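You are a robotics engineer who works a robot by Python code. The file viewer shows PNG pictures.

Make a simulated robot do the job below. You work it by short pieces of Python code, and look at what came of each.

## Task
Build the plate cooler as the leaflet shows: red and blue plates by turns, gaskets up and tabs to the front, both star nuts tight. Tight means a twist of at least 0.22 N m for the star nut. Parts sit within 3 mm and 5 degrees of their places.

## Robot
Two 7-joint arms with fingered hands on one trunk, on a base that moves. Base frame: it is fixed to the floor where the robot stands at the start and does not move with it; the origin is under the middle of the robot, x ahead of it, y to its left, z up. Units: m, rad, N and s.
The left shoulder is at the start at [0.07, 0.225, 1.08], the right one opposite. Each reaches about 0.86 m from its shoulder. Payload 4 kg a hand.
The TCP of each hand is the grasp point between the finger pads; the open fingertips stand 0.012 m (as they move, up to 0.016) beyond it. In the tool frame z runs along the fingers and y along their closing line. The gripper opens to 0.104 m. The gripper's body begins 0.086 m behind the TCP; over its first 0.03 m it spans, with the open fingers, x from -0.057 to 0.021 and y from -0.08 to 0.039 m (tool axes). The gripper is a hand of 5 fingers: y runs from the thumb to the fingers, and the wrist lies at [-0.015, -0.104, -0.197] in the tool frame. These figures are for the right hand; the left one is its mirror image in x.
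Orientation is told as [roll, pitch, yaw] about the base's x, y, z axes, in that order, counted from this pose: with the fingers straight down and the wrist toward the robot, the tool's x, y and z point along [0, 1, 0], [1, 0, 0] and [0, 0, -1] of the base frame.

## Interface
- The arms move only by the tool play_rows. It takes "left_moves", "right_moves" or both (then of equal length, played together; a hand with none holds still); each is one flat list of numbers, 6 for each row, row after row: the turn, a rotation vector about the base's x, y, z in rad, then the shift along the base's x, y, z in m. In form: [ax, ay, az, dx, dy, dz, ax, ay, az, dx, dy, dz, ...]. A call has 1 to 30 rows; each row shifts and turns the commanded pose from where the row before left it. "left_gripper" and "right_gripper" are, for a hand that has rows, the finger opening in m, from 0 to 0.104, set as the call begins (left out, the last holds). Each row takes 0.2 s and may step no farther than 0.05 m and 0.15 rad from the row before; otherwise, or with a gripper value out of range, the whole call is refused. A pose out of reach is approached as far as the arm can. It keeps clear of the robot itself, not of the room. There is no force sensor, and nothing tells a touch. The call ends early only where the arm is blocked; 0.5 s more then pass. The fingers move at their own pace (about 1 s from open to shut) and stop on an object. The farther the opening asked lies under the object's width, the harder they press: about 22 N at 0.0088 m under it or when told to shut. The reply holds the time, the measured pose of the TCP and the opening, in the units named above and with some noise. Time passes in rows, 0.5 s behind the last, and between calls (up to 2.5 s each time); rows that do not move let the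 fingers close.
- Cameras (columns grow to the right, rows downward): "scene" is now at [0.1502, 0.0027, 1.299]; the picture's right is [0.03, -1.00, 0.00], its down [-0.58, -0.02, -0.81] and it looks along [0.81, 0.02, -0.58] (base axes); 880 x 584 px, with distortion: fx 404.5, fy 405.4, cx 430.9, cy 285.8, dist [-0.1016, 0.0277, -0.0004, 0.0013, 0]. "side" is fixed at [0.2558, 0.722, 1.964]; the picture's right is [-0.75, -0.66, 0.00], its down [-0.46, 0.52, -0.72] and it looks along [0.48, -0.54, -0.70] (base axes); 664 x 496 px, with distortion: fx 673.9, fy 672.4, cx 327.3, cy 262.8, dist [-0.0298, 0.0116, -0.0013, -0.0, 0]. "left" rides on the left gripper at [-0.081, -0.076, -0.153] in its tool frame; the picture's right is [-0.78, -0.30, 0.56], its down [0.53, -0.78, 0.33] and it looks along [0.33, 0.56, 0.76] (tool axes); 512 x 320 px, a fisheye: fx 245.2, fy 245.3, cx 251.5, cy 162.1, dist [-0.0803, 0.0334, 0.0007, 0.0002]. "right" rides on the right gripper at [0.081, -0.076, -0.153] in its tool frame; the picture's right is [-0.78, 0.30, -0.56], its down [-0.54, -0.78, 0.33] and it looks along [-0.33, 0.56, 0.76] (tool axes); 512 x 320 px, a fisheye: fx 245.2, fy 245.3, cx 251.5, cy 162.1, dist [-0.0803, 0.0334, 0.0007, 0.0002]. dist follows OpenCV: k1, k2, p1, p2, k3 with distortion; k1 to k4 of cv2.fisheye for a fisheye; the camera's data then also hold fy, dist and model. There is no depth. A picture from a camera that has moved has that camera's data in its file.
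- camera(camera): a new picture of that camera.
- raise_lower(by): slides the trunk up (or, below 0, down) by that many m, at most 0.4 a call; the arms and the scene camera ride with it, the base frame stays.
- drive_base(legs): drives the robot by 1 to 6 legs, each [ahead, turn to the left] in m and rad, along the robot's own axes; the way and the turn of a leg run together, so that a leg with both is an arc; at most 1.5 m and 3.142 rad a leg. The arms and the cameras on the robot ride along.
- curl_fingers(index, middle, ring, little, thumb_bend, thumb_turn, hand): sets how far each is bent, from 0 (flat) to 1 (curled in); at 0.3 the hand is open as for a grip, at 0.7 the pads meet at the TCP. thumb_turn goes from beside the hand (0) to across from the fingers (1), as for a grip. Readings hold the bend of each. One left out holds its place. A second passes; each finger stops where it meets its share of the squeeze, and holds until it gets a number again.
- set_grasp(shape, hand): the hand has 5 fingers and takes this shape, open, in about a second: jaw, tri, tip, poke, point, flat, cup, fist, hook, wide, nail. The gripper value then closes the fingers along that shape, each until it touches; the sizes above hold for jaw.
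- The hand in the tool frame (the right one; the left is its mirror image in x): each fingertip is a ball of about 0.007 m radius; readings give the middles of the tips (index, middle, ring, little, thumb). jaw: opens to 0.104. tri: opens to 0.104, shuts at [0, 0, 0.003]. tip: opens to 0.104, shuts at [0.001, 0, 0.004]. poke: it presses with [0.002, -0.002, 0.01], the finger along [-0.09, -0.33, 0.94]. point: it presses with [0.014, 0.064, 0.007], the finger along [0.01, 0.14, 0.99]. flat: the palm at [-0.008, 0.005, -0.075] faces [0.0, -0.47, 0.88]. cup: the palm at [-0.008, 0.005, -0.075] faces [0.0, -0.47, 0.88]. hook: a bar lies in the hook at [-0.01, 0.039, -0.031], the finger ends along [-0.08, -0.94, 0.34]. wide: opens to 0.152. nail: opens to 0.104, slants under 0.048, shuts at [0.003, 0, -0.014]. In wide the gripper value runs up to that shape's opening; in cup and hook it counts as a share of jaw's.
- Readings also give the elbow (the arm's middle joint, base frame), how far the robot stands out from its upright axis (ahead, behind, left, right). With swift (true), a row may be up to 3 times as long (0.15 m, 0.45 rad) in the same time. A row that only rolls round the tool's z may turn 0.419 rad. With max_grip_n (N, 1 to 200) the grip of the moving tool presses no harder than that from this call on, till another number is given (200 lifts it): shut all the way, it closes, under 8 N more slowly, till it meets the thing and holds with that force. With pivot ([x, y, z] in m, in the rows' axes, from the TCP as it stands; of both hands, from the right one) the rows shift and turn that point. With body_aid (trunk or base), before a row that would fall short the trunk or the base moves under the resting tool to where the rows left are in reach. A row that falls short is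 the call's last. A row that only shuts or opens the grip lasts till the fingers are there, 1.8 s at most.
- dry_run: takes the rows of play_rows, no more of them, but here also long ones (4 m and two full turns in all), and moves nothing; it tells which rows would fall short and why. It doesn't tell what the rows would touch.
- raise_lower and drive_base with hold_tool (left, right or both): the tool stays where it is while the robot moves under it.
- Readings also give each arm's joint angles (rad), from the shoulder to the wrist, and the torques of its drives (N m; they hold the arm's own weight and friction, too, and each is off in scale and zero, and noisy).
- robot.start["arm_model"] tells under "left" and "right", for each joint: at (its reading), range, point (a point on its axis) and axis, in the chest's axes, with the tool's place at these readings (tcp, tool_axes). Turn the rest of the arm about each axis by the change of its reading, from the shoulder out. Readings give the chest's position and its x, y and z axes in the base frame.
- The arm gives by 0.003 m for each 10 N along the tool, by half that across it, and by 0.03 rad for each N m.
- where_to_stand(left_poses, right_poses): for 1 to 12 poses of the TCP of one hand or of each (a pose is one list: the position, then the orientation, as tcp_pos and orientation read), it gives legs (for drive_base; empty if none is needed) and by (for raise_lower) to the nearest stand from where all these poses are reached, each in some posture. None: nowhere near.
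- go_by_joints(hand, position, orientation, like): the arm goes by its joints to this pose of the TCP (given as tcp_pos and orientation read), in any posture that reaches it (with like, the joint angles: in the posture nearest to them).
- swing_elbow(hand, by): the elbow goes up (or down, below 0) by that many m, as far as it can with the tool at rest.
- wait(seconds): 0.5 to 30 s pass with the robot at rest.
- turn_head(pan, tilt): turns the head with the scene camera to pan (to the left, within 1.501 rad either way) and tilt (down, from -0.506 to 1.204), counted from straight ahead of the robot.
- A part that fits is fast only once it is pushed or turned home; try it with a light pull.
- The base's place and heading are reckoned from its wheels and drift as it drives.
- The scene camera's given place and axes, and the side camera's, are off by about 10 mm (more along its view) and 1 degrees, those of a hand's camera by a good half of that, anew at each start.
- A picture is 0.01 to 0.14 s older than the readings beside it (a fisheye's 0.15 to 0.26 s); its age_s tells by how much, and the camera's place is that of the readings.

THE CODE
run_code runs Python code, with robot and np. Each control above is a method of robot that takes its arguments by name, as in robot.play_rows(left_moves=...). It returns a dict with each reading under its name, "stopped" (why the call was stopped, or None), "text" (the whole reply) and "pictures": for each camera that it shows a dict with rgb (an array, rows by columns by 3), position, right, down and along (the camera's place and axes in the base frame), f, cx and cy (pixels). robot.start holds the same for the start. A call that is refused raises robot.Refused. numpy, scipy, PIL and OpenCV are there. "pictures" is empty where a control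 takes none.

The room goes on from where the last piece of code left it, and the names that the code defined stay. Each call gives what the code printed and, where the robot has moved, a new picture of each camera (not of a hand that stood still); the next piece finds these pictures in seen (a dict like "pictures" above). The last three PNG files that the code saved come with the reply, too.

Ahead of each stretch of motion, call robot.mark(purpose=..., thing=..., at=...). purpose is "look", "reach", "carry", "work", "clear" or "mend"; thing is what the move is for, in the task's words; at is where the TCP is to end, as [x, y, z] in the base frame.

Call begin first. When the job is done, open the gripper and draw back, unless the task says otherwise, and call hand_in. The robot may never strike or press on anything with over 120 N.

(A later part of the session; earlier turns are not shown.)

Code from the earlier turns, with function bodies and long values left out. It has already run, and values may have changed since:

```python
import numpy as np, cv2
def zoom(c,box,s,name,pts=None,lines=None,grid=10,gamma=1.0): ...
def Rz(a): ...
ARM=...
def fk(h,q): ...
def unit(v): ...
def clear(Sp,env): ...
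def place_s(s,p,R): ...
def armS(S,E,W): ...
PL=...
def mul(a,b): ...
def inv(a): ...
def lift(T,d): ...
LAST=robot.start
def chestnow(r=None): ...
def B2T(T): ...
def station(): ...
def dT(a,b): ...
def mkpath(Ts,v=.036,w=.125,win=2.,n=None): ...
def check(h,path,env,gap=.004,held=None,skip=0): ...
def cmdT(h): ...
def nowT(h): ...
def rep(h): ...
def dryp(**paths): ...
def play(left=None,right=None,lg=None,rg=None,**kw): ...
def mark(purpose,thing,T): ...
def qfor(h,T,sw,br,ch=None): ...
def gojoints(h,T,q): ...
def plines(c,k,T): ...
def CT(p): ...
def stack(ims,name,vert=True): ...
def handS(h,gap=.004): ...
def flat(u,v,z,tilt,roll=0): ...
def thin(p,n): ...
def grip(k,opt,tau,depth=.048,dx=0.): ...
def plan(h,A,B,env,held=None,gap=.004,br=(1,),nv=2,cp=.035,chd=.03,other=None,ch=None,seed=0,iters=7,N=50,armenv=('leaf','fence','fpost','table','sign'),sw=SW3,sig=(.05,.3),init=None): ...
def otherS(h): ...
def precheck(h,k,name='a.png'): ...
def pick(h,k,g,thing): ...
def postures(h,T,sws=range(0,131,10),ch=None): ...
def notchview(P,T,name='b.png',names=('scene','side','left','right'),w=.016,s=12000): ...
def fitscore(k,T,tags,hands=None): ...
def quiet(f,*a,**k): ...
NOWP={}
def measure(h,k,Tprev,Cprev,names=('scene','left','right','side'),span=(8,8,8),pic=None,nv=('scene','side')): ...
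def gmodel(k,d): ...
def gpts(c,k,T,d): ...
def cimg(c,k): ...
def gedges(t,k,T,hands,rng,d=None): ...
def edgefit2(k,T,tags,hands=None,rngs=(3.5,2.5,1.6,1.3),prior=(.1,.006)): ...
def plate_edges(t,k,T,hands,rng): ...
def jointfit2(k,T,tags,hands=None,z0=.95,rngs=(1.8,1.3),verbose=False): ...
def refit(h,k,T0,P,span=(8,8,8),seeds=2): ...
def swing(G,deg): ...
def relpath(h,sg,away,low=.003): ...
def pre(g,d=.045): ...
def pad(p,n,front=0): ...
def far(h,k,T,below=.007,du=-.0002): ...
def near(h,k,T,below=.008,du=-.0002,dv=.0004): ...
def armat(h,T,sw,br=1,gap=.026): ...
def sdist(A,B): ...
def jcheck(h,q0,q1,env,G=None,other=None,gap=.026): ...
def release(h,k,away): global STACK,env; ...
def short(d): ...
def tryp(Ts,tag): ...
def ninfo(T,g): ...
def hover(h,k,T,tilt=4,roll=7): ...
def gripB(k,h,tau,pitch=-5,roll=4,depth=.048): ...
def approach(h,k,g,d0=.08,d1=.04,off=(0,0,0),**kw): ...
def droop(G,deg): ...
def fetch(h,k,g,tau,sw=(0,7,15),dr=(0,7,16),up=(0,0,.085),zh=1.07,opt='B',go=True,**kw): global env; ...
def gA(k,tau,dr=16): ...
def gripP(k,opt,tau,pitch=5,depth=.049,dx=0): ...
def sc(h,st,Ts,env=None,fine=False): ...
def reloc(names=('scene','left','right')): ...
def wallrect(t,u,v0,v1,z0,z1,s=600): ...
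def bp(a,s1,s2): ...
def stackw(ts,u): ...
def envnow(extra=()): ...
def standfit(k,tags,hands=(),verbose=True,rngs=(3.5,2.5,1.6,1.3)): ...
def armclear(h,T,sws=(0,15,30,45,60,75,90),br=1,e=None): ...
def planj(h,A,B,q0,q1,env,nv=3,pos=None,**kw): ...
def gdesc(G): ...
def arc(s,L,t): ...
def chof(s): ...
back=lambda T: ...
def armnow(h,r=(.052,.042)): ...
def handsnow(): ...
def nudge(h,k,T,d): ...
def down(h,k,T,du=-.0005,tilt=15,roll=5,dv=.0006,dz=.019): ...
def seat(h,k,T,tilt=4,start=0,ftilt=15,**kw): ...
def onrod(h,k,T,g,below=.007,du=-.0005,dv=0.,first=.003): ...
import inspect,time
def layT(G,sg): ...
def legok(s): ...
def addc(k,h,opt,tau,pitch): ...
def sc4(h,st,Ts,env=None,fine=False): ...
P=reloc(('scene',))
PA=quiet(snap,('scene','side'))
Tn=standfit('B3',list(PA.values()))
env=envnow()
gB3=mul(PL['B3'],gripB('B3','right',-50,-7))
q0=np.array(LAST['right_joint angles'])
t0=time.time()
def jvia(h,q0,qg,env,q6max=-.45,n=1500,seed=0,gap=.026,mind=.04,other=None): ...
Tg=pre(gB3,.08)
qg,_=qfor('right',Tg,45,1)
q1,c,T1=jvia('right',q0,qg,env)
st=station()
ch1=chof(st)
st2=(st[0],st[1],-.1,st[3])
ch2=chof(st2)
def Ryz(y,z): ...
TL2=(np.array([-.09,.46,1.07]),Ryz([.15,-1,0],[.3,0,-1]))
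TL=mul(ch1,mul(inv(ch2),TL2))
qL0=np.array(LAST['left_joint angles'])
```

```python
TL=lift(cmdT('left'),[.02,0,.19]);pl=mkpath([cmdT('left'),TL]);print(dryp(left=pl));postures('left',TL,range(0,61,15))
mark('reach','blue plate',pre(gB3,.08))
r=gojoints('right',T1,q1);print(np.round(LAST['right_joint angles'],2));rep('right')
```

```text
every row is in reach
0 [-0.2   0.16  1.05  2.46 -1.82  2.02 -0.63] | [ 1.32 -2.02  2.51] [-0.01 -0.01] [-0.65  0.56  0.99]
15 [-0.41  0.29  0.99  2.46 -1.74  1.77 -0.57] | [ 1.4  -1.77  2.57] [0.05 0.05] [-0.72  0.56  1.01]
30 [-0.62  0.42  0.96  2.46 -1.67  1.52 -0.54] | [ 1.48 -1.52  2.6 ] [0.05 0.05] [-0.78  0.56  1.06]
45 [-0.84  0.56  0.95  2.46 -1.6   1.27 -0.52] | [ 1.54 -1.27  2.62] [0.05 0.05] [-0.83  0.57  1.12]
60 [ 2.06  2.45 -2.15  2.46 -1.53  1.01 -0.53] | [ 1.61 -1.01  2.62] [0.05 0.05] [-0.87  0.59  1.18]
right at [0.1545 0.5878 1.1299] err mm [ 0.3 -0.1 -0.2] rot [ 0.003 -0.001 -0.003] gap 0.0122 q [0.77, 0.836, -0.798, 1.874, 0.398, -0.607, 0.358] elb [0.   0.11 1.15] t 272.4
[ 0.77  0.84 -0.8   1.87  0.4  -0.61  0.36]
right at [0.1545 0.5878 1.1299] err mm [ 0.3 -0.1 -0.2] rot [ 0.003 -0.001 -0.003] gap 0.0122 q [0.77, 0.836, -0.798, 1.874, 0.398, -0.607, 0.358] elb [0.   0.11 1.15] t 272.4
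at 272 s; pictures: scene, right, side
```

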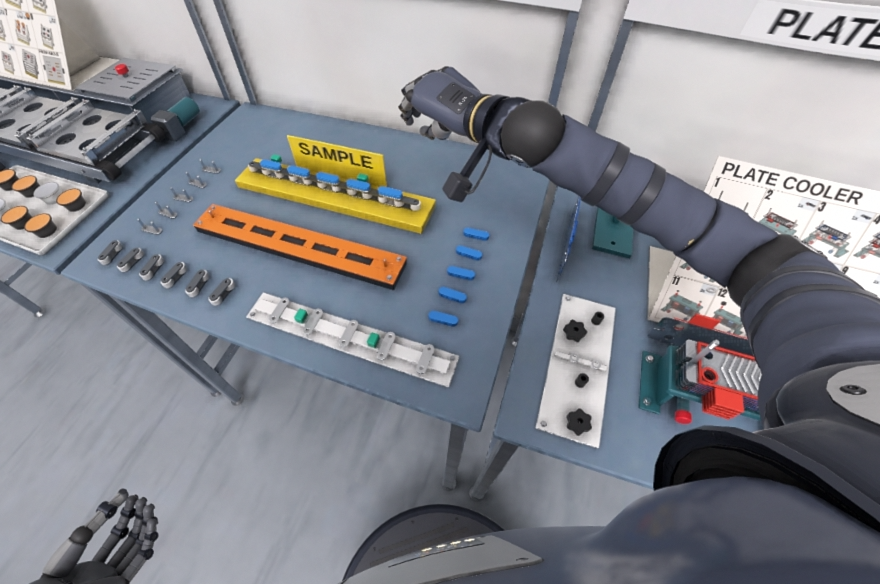

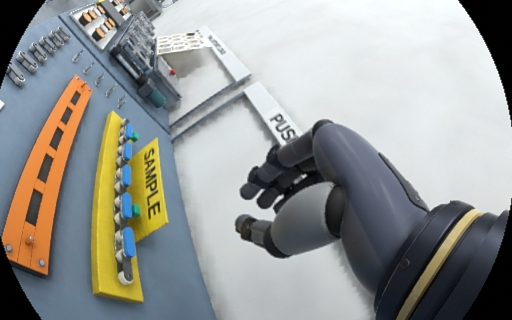

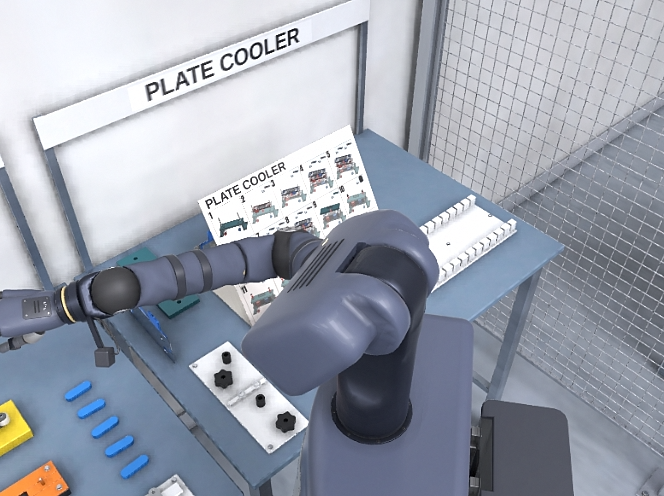

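```python
h='right';k='B3';g=gB3
Ts=plan(h,cmdT(h),pre(g,.09),env,gap=.026,chd=.04);p=mkpath(Ts+[pre(g,.05)],v=[.04]*(len(Ts)-1)+[.022])
c=check(h,p,env,.026);print(len(p),c,[t[0].round(3) for t in Ts])
TL=lift(cmdT('left'),[.07,.06,.2]);pl=mkpath([cmdT('left'),TL],n=len(p)-1);print(len(pl));pl=pad(pl,len(p))[:len(p)]
print(dryp(right=thin(p,27)+[g,lift(g,[0,0,.08])]),dryp(left=pl))
for T in p[::3]: print(T[0].round(3),[x[1:3] for x in armclear(h,T,(30,60,90))])
```

```text
plan rows 15 hand 0.072 plate None other 9.000 joint 0.54
20 ((np.float64(0.0232), 'B3t', 19), (9, None, 0)) [array([0.154, 0.588, 1.13 ]), array([0.225, 0.434, 1.083]), array([0.295, 0.281, 1.036]), array([0.366, 0.127, 0.989])]
20
every row is in reach every row is in reach
[0.154 0.588 1.13 ] [(0.048, 'rodL'), (0.076, 'rodL'), (0.198, 'rodL')]
[0.182 0.527 1.111] [(0.037, 'rodL'), (0.078, 'rodL'), (0.203, 'rodL')]
[0.224 0.436 1.084] [(0.031, 'rodL'), (0.085, 'rodL'), (0.205, 'rodL')]
[0.266 0.344 1.056] [(0.027, 'rodL'), (0.09, 'rodL'), (0.201, 'rodL')]
[0.308 0.253 1.028] [(0.029, 'rodL'), (0.093, 'rodL'), (0.165, 'leaf')]
[0.35  0.162 1.   ] [(0.056, 'rodL'), (0.101, 'rodL'), (0.107, 'leaf')]
[0.361 0.102 0.967] [(0.069, 'leaf'), (0.064, 'leaf'), (0.064, 'leaf')]
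at 272 s; pictures: scene, side
```

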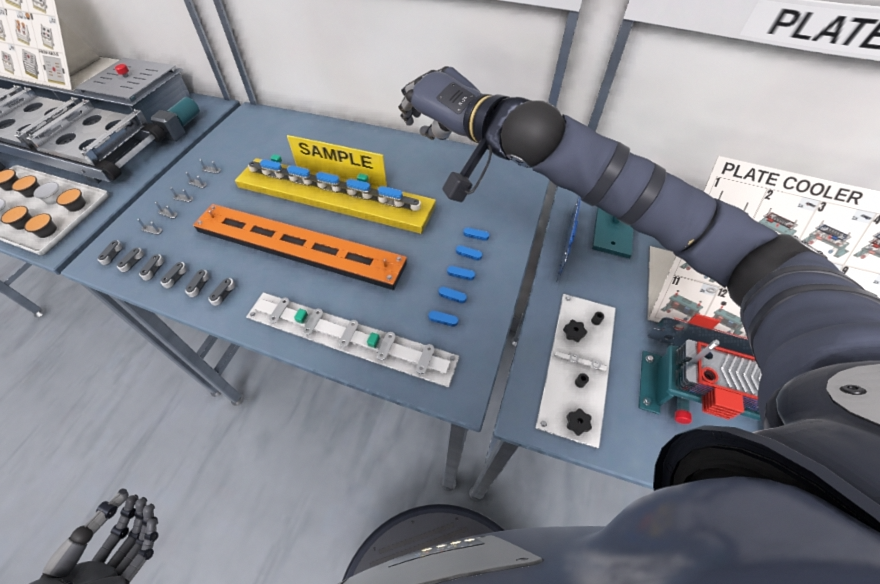

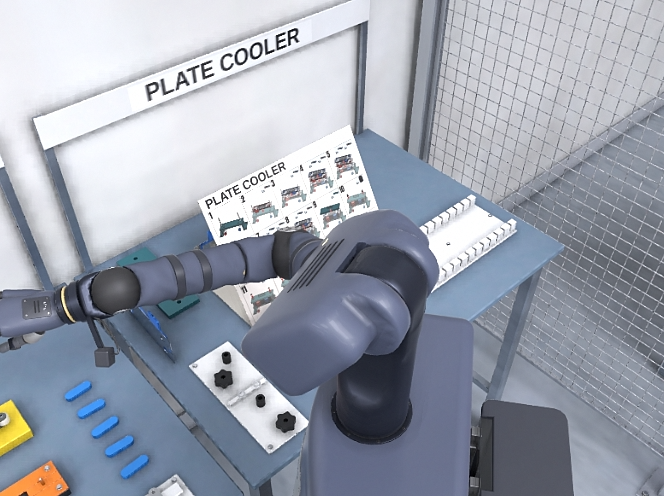

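```python
mark('reach','blue plate',g);play(right=p,left=pl,rg=.026)
P=precheck(h,k);Tn=standfit(k,[P['right'],PA['scene'],PA['side']],hands=['right'])
```

```text
left at [-0.3842  0.8547  1.0997] err mm [-0.7  0.7  1. ] rot [-0.002  0.002 -0.001] gap 0.0101 q [-0.545, 0.749, 0.768, 2.292, -1.676, 1.316, -0.396] elb [-0.79  0.66  1.1 ] t 276.7
right at [0.3597 0.0965 0.9632] err mm [-0.7 -0.7 -0.4] rot [-0.002  0.002  0.002] gap 0.0253 q [0.852, 0.817, -0.764, 0.808, 0.038, -1.407, 0.525] elb [0.01 0.12 1.16] t 276.7
R90 0 [0. 0. 0. 0. 0. 0.]
S90 12 [ 0.0008  0.0009  0.0001  0.0005  0.     -0.0003]
Traceback (most recent call last):
  File "code183", line 2, in <module>
    P=precheck(h,k);Tn=standfit(k,[P['right'],PA['scene'],PA['side']],hands=['right'])
                       ~~~~~~~~^^^^^^^^^^^^^^^^^^^^^^^^^^^^^^^^^^^^^^^^^^^^^^^^^^^^^^^
  File "code131", line 9, in standfit
    D=[(CT(t),plate_edges(t,k,T,hands,rng),t) for t in tags];D=[d for d in D if d[1]]
              ~~~~~~~~~~~^^^^^^^^^^^^^^^^^
TypeError: string indices must be integers, not 'tuple'
at 277 s; pictures: scene, right, left, side, a.png
```

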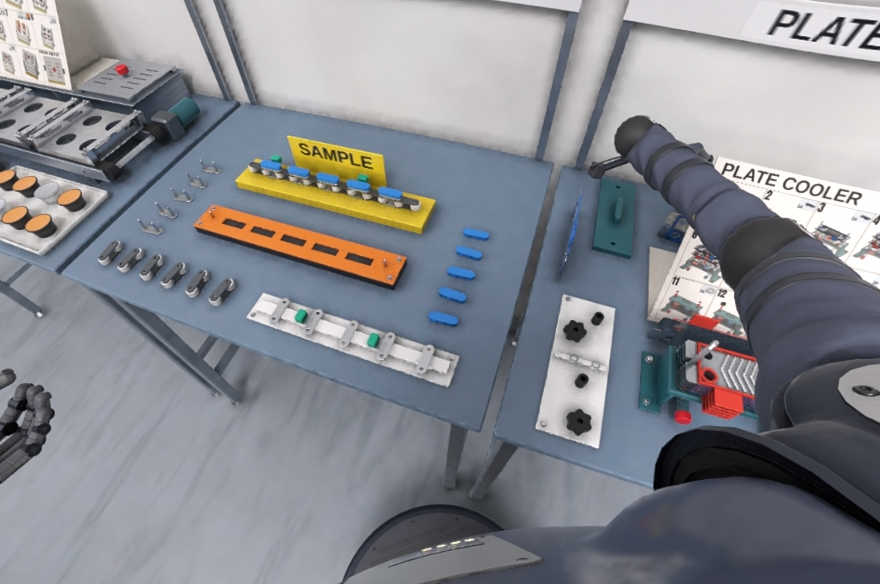

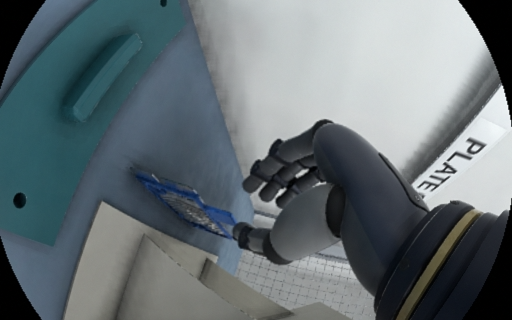

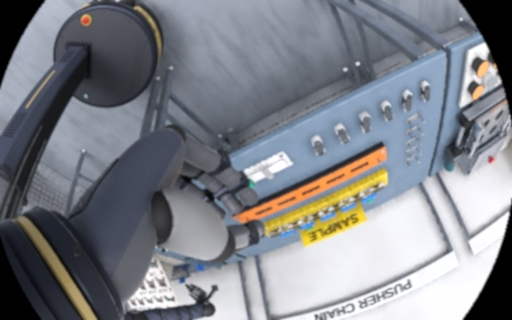

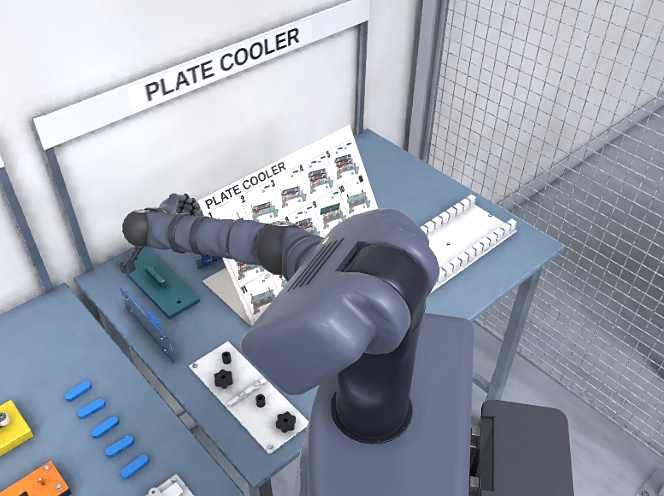

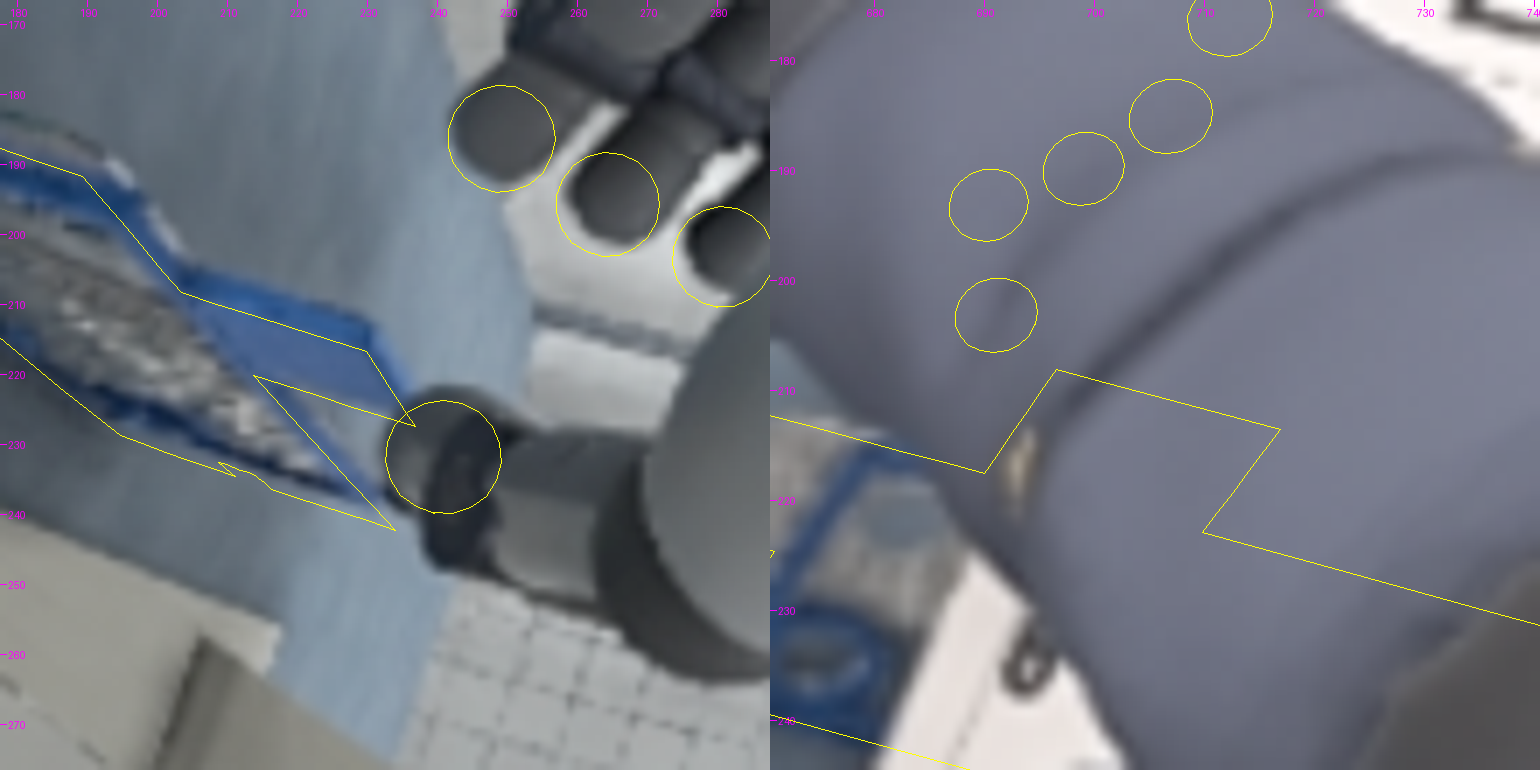

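```python
PB3=P
HSr=lambda gap=.026:place_s(handS('right',gap),*nowT('right'))
old=PL['B3'];PL['B3']=(np.array([.355,.0115,.882]),Rz(np.radians(1.4))@old[1])
Tn=standfit(k,[P['right']],hands=[HSr()])
c=CT(P['right']);ims=[zoom(c,(120,150,260,260),8,None,lines=[plines(c,k,(Tn[0]+Tn[1][:,2]*.0015,Tn[1]))],gamma=.7)]
stack(ims,'a.png')
```

```text
B3 [ 0.3561 -0.016   0.882 ] 179.7 tab [0.3548 0.029  0.9435] [('R90', 79, np.float64(0.23))]
at 277 s; pictures: a.png
```

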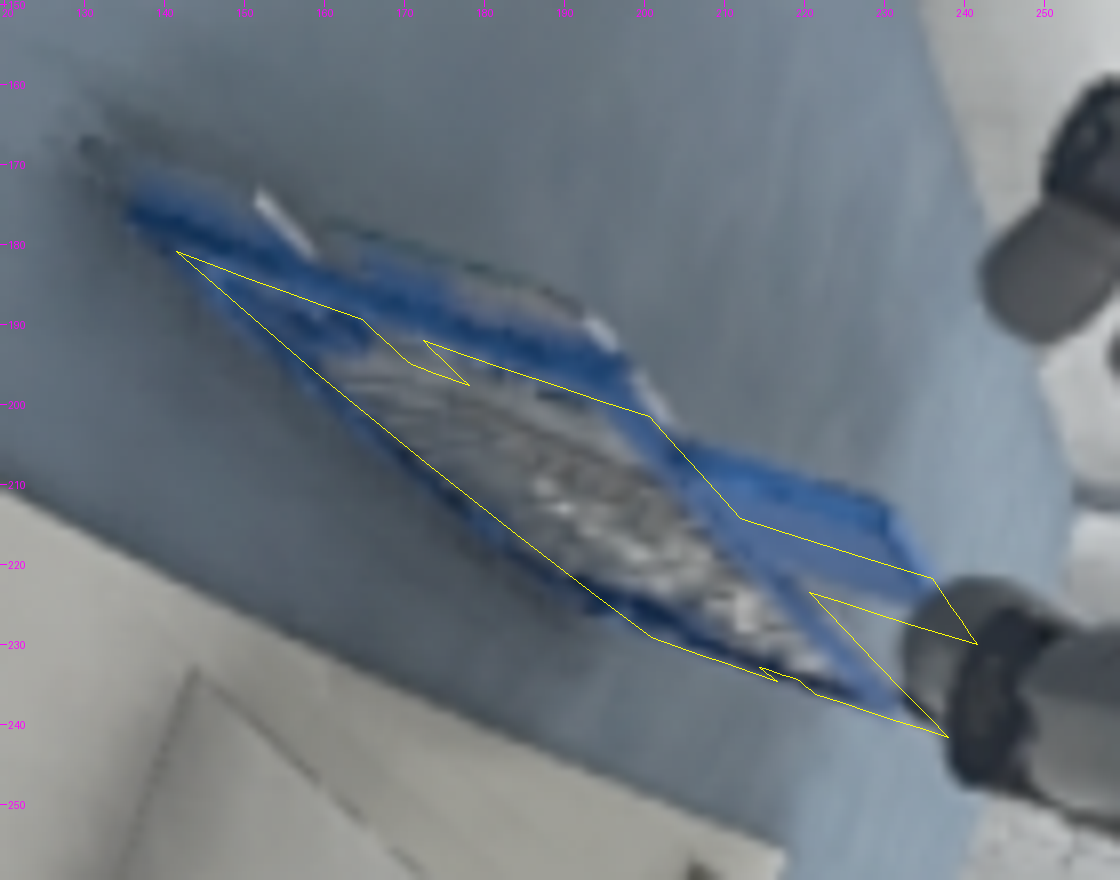

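```python
ims=[]
for u,hd in((.3545,180),(.3555,180.5)):
    T=(np.array([u,.0122,.882]),Rz(np.radians(hd-178.6))@old[1])
    ims.append(zoom(c,(120,160,260,250),9,None,lines=[plines(c,k,(T[0]+T[1][:,2]*.0015,T[1]))],gamma=.7))
stack(ims,'a.png')
```

```text
at 277 s; pictures: a.png
```

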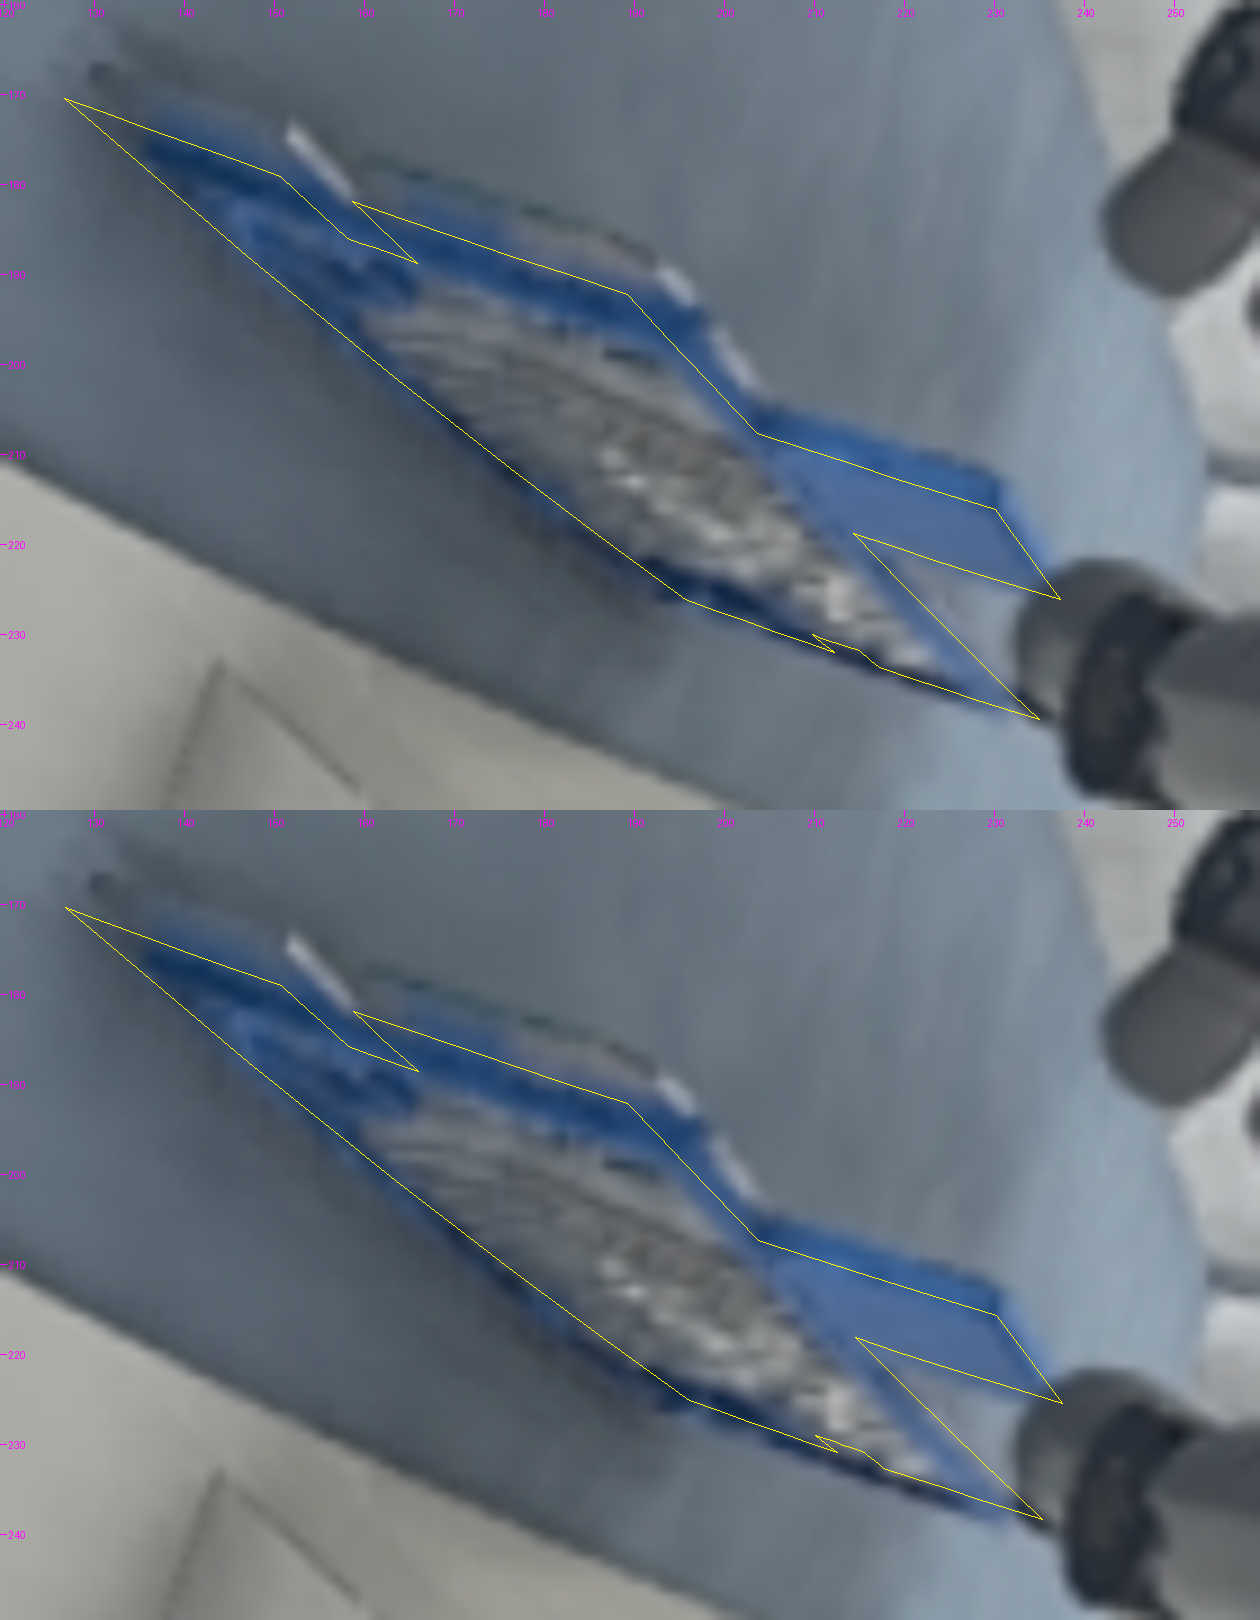

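```python
PL['B3']=(np.array([.3548,.0122,.882]),Rz(np.radians(1.4))@old[1]);env=envnow(['B3']);g=gB3=mul(PL['B3'],gripB('B3','right',-50,-7))
sg=-1;tau=-50
Gs=lambda s,d:droop(grip(k,'B',np.radians(tau+s*sg),.047),d);Gm=Gs(7,7)
st=station();TH2=-.06;ch1=chof(st);ch2=chof((st[0],st[1],TH2,st[3]));M21=mul(ch1,inv(ch2))
hv2=mul(flat(0,0,1.085,4,5*sg),Gm);hv=mul(M21,hv2);print(hv)
Ts=plan(h,lift(g,[0,.01,.07]),hv,env,held=Gs(7,3),other=otherS('left'),cp=.05,nv=3);pc=mkpath([g]+Ts,v=[.017]+[.036]*(len(Ts)-1))
n=len(pc);print(n,[t[0].round(3) for t in Ts])
c=[check(h,pc,env,.004,Gs(s,0),skip=4) for s in(0,15)]+[check(h,pc,env,.004,Gs(s,16),skip=n//2) for s in(0,15)];print(c)
print(dryp(right=[cmdT(h)]+thin(pc,28)))
for T in pc[::3]: print(T[0].round(3),[x[1:] for x in armclear(h,T,(30,60,90))])
```

```text
(array([0.0877, 0.3318, 1.0927]), array([[ 0.9884,  0.0158, -0.1508],
       [ 0.1506,  0.0102,  0.9885],
       [ 0.0171, -0.9998,  0.0077]]))
plan rows 27 hand 0.034 plate 0.051 other 0.530 joint 0.29
34 [array([0.355, 0.069, 1.002]), array([0.285, 0.299, 1.084]), array([0.262, 0.292, 1.208]), array([0.112, 0.293, 1.174]), array([0.088, 0.332, 1.093])]
[((np.float64(0.0192), 'leaf', 5), (np.float64(0.038), 'leaf', 14)), ((np.float64(0.0192), 'leaf', 5), (np.float64(0.0211), 'table', 5)), ((np.float64(0.089), 'leaf', 33), (np.float64(0.0667), 'leaf', 18)), ((np.float64(0.089), 'leaf', 33), (np.float64(0.0854), 'B2t', 18))]
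every row is in reach
[0.355 0.059 0.932] [(0.028, 'leaf', 0.74), (0.023, 'leaf', 0.7), (0.023, 'leaf', 0.76)]
[0.355 0.064 0.965] [(0.036, 'leaf', 0.66), (0.032, 'leaf', 0.62), (0.032, 'leaf', 0.69)]
[0.347 0.096 1.011] [(0.058, 'rodL', 0.5), (0.064, 'leaf', 0.49), (0.068, 'leaf', 0.59)]
[0.317 0.193 1.046] [(0.081, 'rodL', 0.26), (0.132, 'leaf', 0.32), (0.146, 'leaf', 0.5)]
[0.289 0.285 1.083] [(0.125, 'rodL', 0.1), (0.171, 'rodL', 0.23), (0.204, 'leaf', 0.46)]
[0.273 0.295 1.149] [(0.151, 'rodL', -0.04), (0.207, 'rodL', 0.14), (0.248, 'leaf', 0.42)]
[0.252 0.292 1.204] [(0.173, 'rodL', -0.16), (0.238, 'rodL', 0.08), (0.27, 'wall', 0.39)]
[0.206 0.292 1.195] [(0.16, 'rodL', -0.24), (0.235, 'rodL', 0.07), (0.267, 'wall', 0.4)]
[0.159 0.292 1.185] [(0.133, 'rodL', -0.21), (0.221, 'leaf', 0.14), (0.242, 'leaf', 0.37)]
[0.114 0.295 1.17 ] [(0.105, 'rodL', -0.07), (0.191, 'leaf', 0.3), (0.191, 'leaf', 0.51)]
[0.097 0.316 1.125] [(0.091, 'rodL', 0.23), (0.147, 'leaf', 0.63), (0.147, 'leaf', 0.45)]
[0.088 0.332 1.093] [(0.077, 'rodL', 0.45), (0.136, 'rodL', 0.6), (0.147, 'leaf', 0.44)]
at 277 s; pictures: scene, side
```

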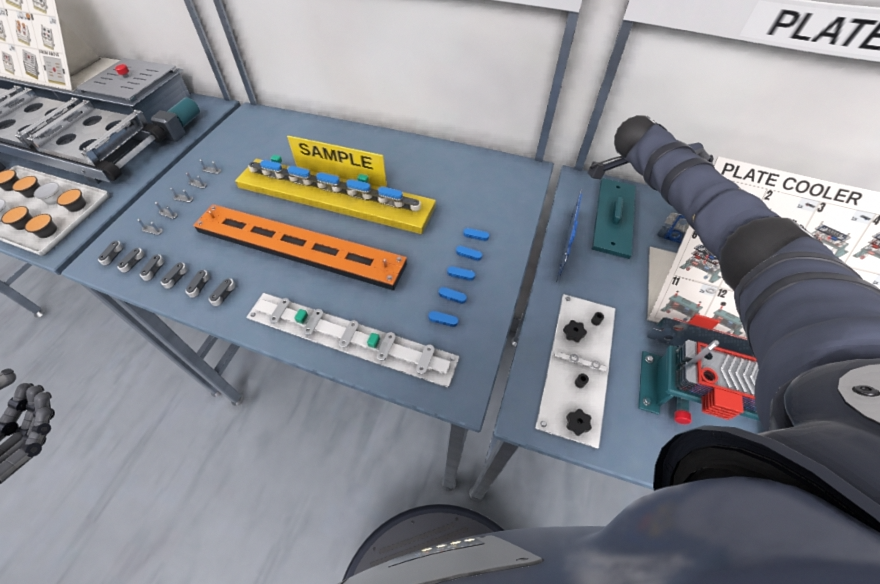

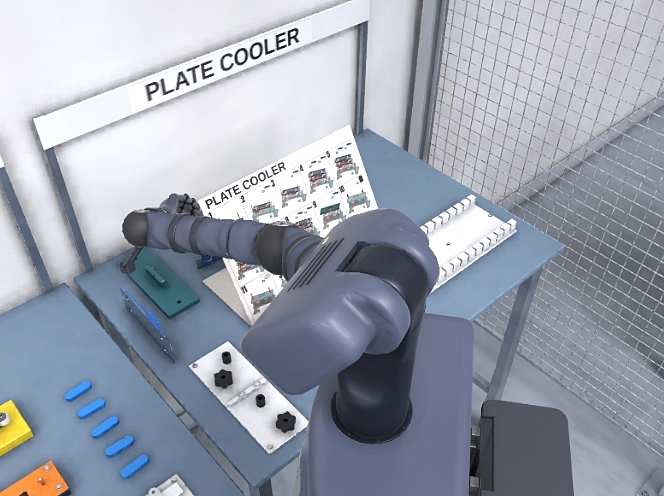

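```python
t0=time.time();A=lift(g,[0,.015,.075]);qa,_=qfor(h,A,60,1);qb,_=qfor(h,hv,50,1);print(qa.round(2),qb.round(2),dT(A,hv))
best=[]
for seed,pos in enumerate(([(.325,.2,1.05),(.25,.31,1.10),(.16,.345,1.11)],[(.33,.2,1.06),(.27,.33,1.11),(.17,.36,1.12)],[(.32,.21,1.08),(.24,.30,1.13),(.15,.32,1.13)])):
    Ts=planj(h,A,hv,qa,qb,env,3,pos,held=Gs(7,3),other=otherS('left'),cp=.045,seed=seed,sig=(.02,.15));pc=mkpath([g]+Ts,v=[.017]+[.036]*(len(Ts)-1));n=len(pc)
    c=[check(h,pc,env,.004,Gs(s,0),skip=7) for s in(0,15)]+[check(h,pc,env,.004,Gs(s,16),skip=n//3) for s in(0,15)]
    d=dryp(right=[cmdT(h)]+thin(pc,28));print(n,[t[0].round(3) for t in Ts],[x[1] for x in c],short(d));best.append((Ts,pc))
print(time.time()-t0)
```

```text
[ 0.81  0.95 -0.72  1.    0.1  -1.48  0.47] [-0.32  0.99  0.44  1.91  1.84 -1.27  2.11] (np.float64(0.38072019200925517), 2.4559738614146087)
plan rows 21 hand 0.037 plate 0.046 other 0.522 joint 0.38
29 [array([0.355, 0.074, 1.007]), array([0.371, 0.192, 1.083]), array([0.257, 0.31 , 1.172]), array([0.099, 0.344, 1.097]), array([0.088, 0.332, 1.093])] [(np.float64(0.0371), 'leaf', 13), (np.float64(0.0358), 'B2t', 14), (np.float64(0.0473), 'B2t', 16), (np.float64(0.0383), 'pp', 11)] every row is in reach
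plan rows 22 hand 0.031 plate 0.048 other 0.524 joint 0.40
30 [array([0.355, 0.074, 1.007]), array([0.341, 0.197, 1.108]), array([0.311, 0.32 , 1.149]), array([0.167, 0.407, 1.121]), array([0.088, 0.332, 1.093])] [(np.float64(0.0449), 'B2t', 16), (np.float64(0.0439), 'B2', 15), (np.float64(0.0479), 'B2', 16), (np.float64(0.042), 'B2', 15)] every row is in reach
plan rows 21 hand 0.033 plate 0.048 other 0.539 joint 0.36
29 [array([0.355, 0.074, 1.007]), array([0.348, 0.205, 1.106]), array([0.278, 0.265, 1.157]), array([0.169, 0.306, 1.136]), array([0.088, 0.332, 1.093])] [(np.float64(0.0314), 'leaf', 14), (np.float64(0.0423), 'B2t', 15), (np.float64(0.0436), 'B2t', 17), (np.float64(0.0431), 'pp', 12)] every row is in reach
75.74807047843933
at 277 s; pictures: scene, side
```

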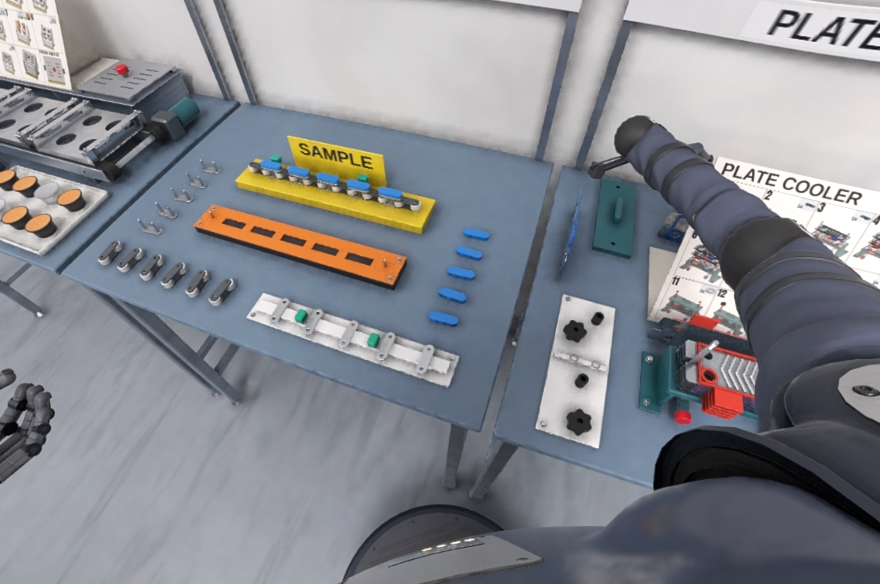

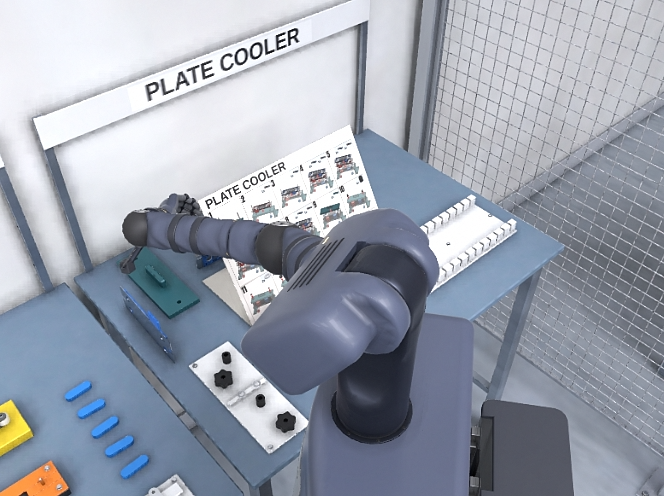

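```python
Ts,pc=best[2]
pick(h,k,g,'blue plate');P=precheck(h,k)
```

```text
right at [0.355  0.0588 0.9311] err mm [ 0.3 -0.5 -0.6] rot [ 0.001 -0.003  0.002] gap 0.0253 q [0.773, 0.883, -0.806, 0.819, 0.101, -1.306, 0.579] elb [0.   0.09 1.16] t 278.2
right at [0.3552 0.059  0.9307] err mm [ 0.5 -0.3 -1. ] rot [ 0.001 -0.003  0.002] gap 0.0 q [0.773, 0.883, -0.806, 0.819, 0.101, -1.306, 0.579] elb [0.   0.09 1.16] t 280.1
[[0.0009, 0.005, 0.0039], [-0.0117, 0.0062, 0.0038], [-0.0267, -0.0018, 0.0], [-0.0421, 0.0017, -0.0114], [0.0001, -0.0074, 0.0018]]
R91 0 [0. 0. 0. 0. 0. 0.]
S91 15 [ 0.0006  0.0014 -0.0001  0.0007  0.0003 -0.    ]
at 280 s; pictures: scene, right, side, a.png
```

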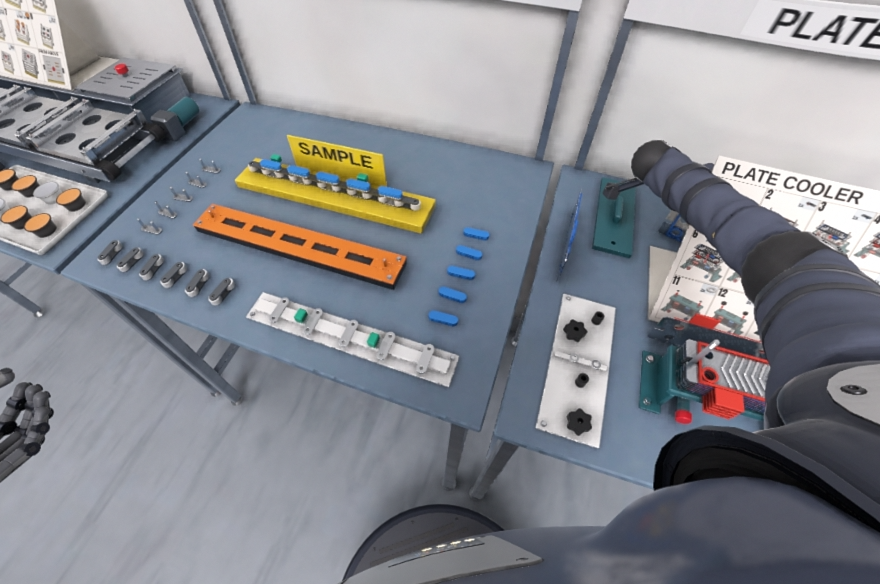

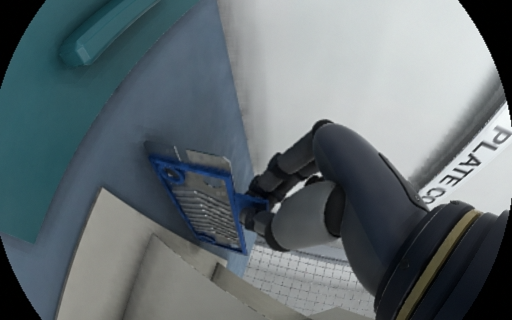

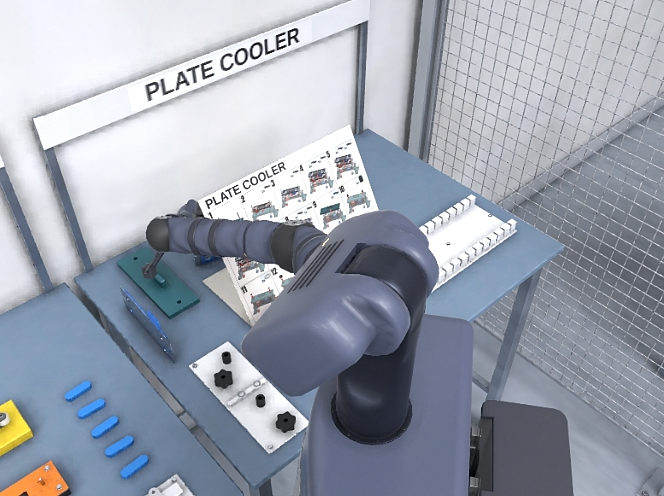

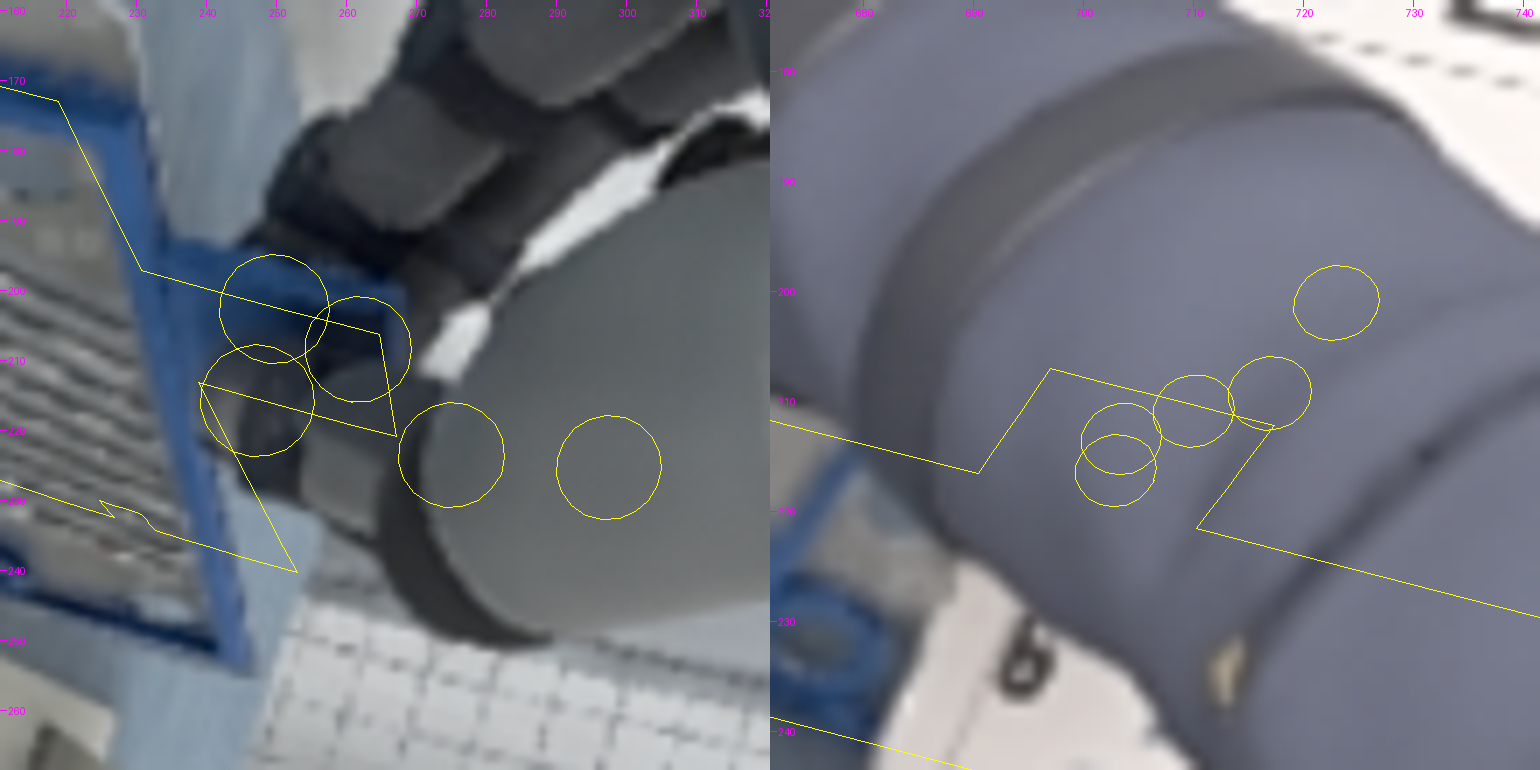

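```python
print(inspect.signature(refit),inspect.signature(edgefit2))
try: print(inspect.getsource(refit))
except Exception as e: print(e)
c=CT(P['right']);print(plines)
def ov(T,name='a.png',box=(130,120,300,270),s=7,c=c):
    return zoom(c,box,s,name,lines=[plines(c,k,(T[0]+T[1][:,2]*.0015,T[1]))],gamma=.7)
piv=PL[k][0]+PL[k][1]@np.array([-.045,.048,0]);R=Rz(np.radians(-9));T0=(piv+R@(PL[k][0]-piv),R@PL[k][1])
ov(T0)
```

```text
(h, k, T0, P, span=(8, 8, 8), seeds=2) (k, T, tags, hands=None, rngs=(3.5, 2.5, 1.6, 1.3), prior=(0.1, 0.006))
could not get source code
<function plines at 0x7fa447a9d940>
at 280 s; pictures: a.png
```

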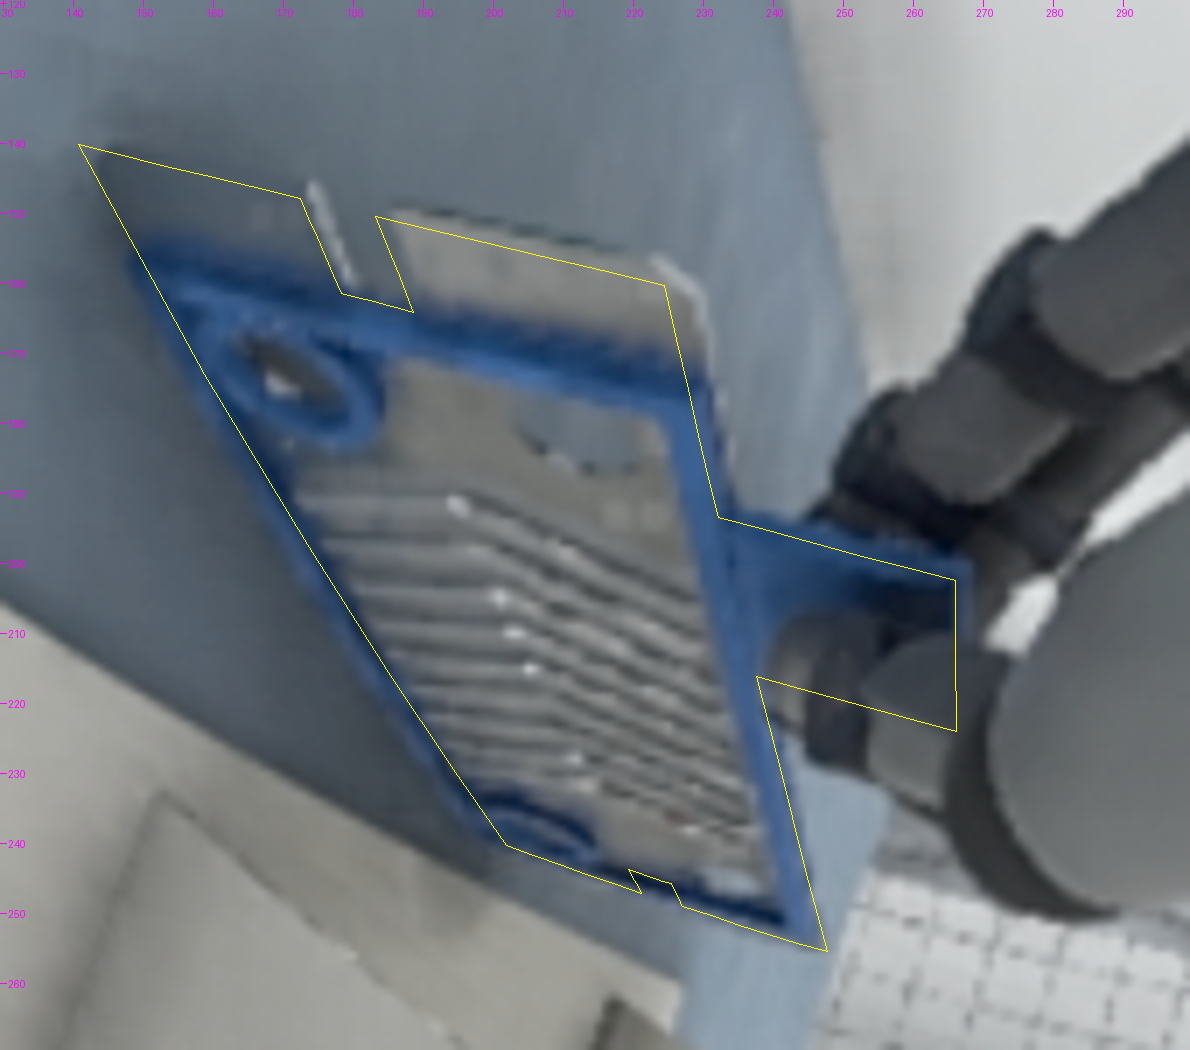

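```python
T0f,s=edgefit2(k,T0,[P['right']],hands=[HSr(.004)],prior=(.05,.001));print(s,T0f)
G0=mul(inv(T0f),nowT(h));print(gdesc(G0),gdesc(gripB(k,h,-50,-7)))
def swing(G,deg):
    c=G[0]+G[1]@np.array([0,0,.003]);R=Rz(np.radians(deg));return mul((c-R@c,R),G)
print(gdesc(swing(G0,10)),gdesc(Gs(10,0)))
for Ts_,pc_ in best:
    n=len(pc_);print([check(h,pc_,env,.004,swing(G0,s),skip=7)[1] for s in(0,15)],[check(h,pc_,env,.004,droop(swing(G0,s),12),skip=n//2)[1] for s in(0,15)])
```

```text
0.4561495975409312 (array([0.3483, 0.0127, 0.8813]), array([[-0.1589,  0.0496, -0.986 ],
       [-0.9872, -0.0223,  0.158 ],
       [-0.0142,  0.9985,  0.0526]]))
('pinch', array([-47.6,  48.6,   3.1]), 'tau -51.1 pitch -2.1 roll -0.5') ('pinch', array([-47.1,  49.8,   0.1]), 'tau -50.0 pitch 7.0 roll -4.0')
('pinch', array([-47.9,  48.2,   3.1]), 'tau -61.1 pitch -2.1 roll -0.5') ('pinch', array([-47.6,  48.5,   0.5]), 'tau -60.0 pitch 0.0 roll 0.0')
[(np.float64(0.0384), 'leaf', 13), (np.float64(0.036), 'B2t', 14)] [(np.float64(0.0475), 'B2t', 15), (np.float64(0.0396), 'B2t', 15)]
[(np.float64(0.0444), 'B2t', 16), (np.float64(0.0431), 'table', 8)] [(np.float64(0.0463), 'B2', 16), (np.float64(0.0552), 'B2', 16)]
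[(np.float64(0.0329), 'leaf', 14), (np.float64(0.0422), 'table', 8)] [(np.float64(0.0454), 'B2t', 17), (np.float64(0.0482), 'B2t', 16)]
at 280 s; pictures: none, as the robot has not moved
```

```python
mark('carry','blue plate',hv2);play(right=pc)
NOWP[h]=nowT(h)[0]-cmdT(h)[0]
T,P=measure(h,k,mul(hv,inv(Gm)),hv,span=(20,20,24),pic='a.png',nv=None)
Gn=mul(inv(T),cmdT(h));print(gdesc(Gn))
```

```text
right at [0.0895 0.3306 1.0947] err mm [ 1.7 -1.2  2.1] rot [-0.     0.005  0.001] gap 0.0 q [-0.086, 0.698, 0.527, 1.911, 1.607, -1.616, 2.166] elb [-0.15  0.01  1.06] t 286.2
scores [(0.66, 1.0848), (0.65, 1.0848), (0.52, 1.0845)]
joint [('S92', '30:0.15', '283:0.16', '18:0.30'), ('L92', '28:0.15', '207:0.19', '0:0.00'), ('R92', '6:0.16', '204:0.19', '7:0.08'), ('D92', '0:0.00', '285:0.11', '0:0.00')]
plate (array([0.0851, 0.4018, 1.0865]), array([-7.9,  0.1, 47.2])) moved in hand [-7.5  2.6  1.5] [-0.9 -2.   5.8]
  rod 1 in plate: along 148.1 across 284.5, plate above tip 116.0
  rod -1 in plate: along 277.6 across 423.9, plate above tip 139.6
('pinch', array([-49.6,  49.7,  -2.7]), 'tau -51.3 pitch 7.9 roll -0.9')
at 286 s; pictures: scene, right, side, a.png
```

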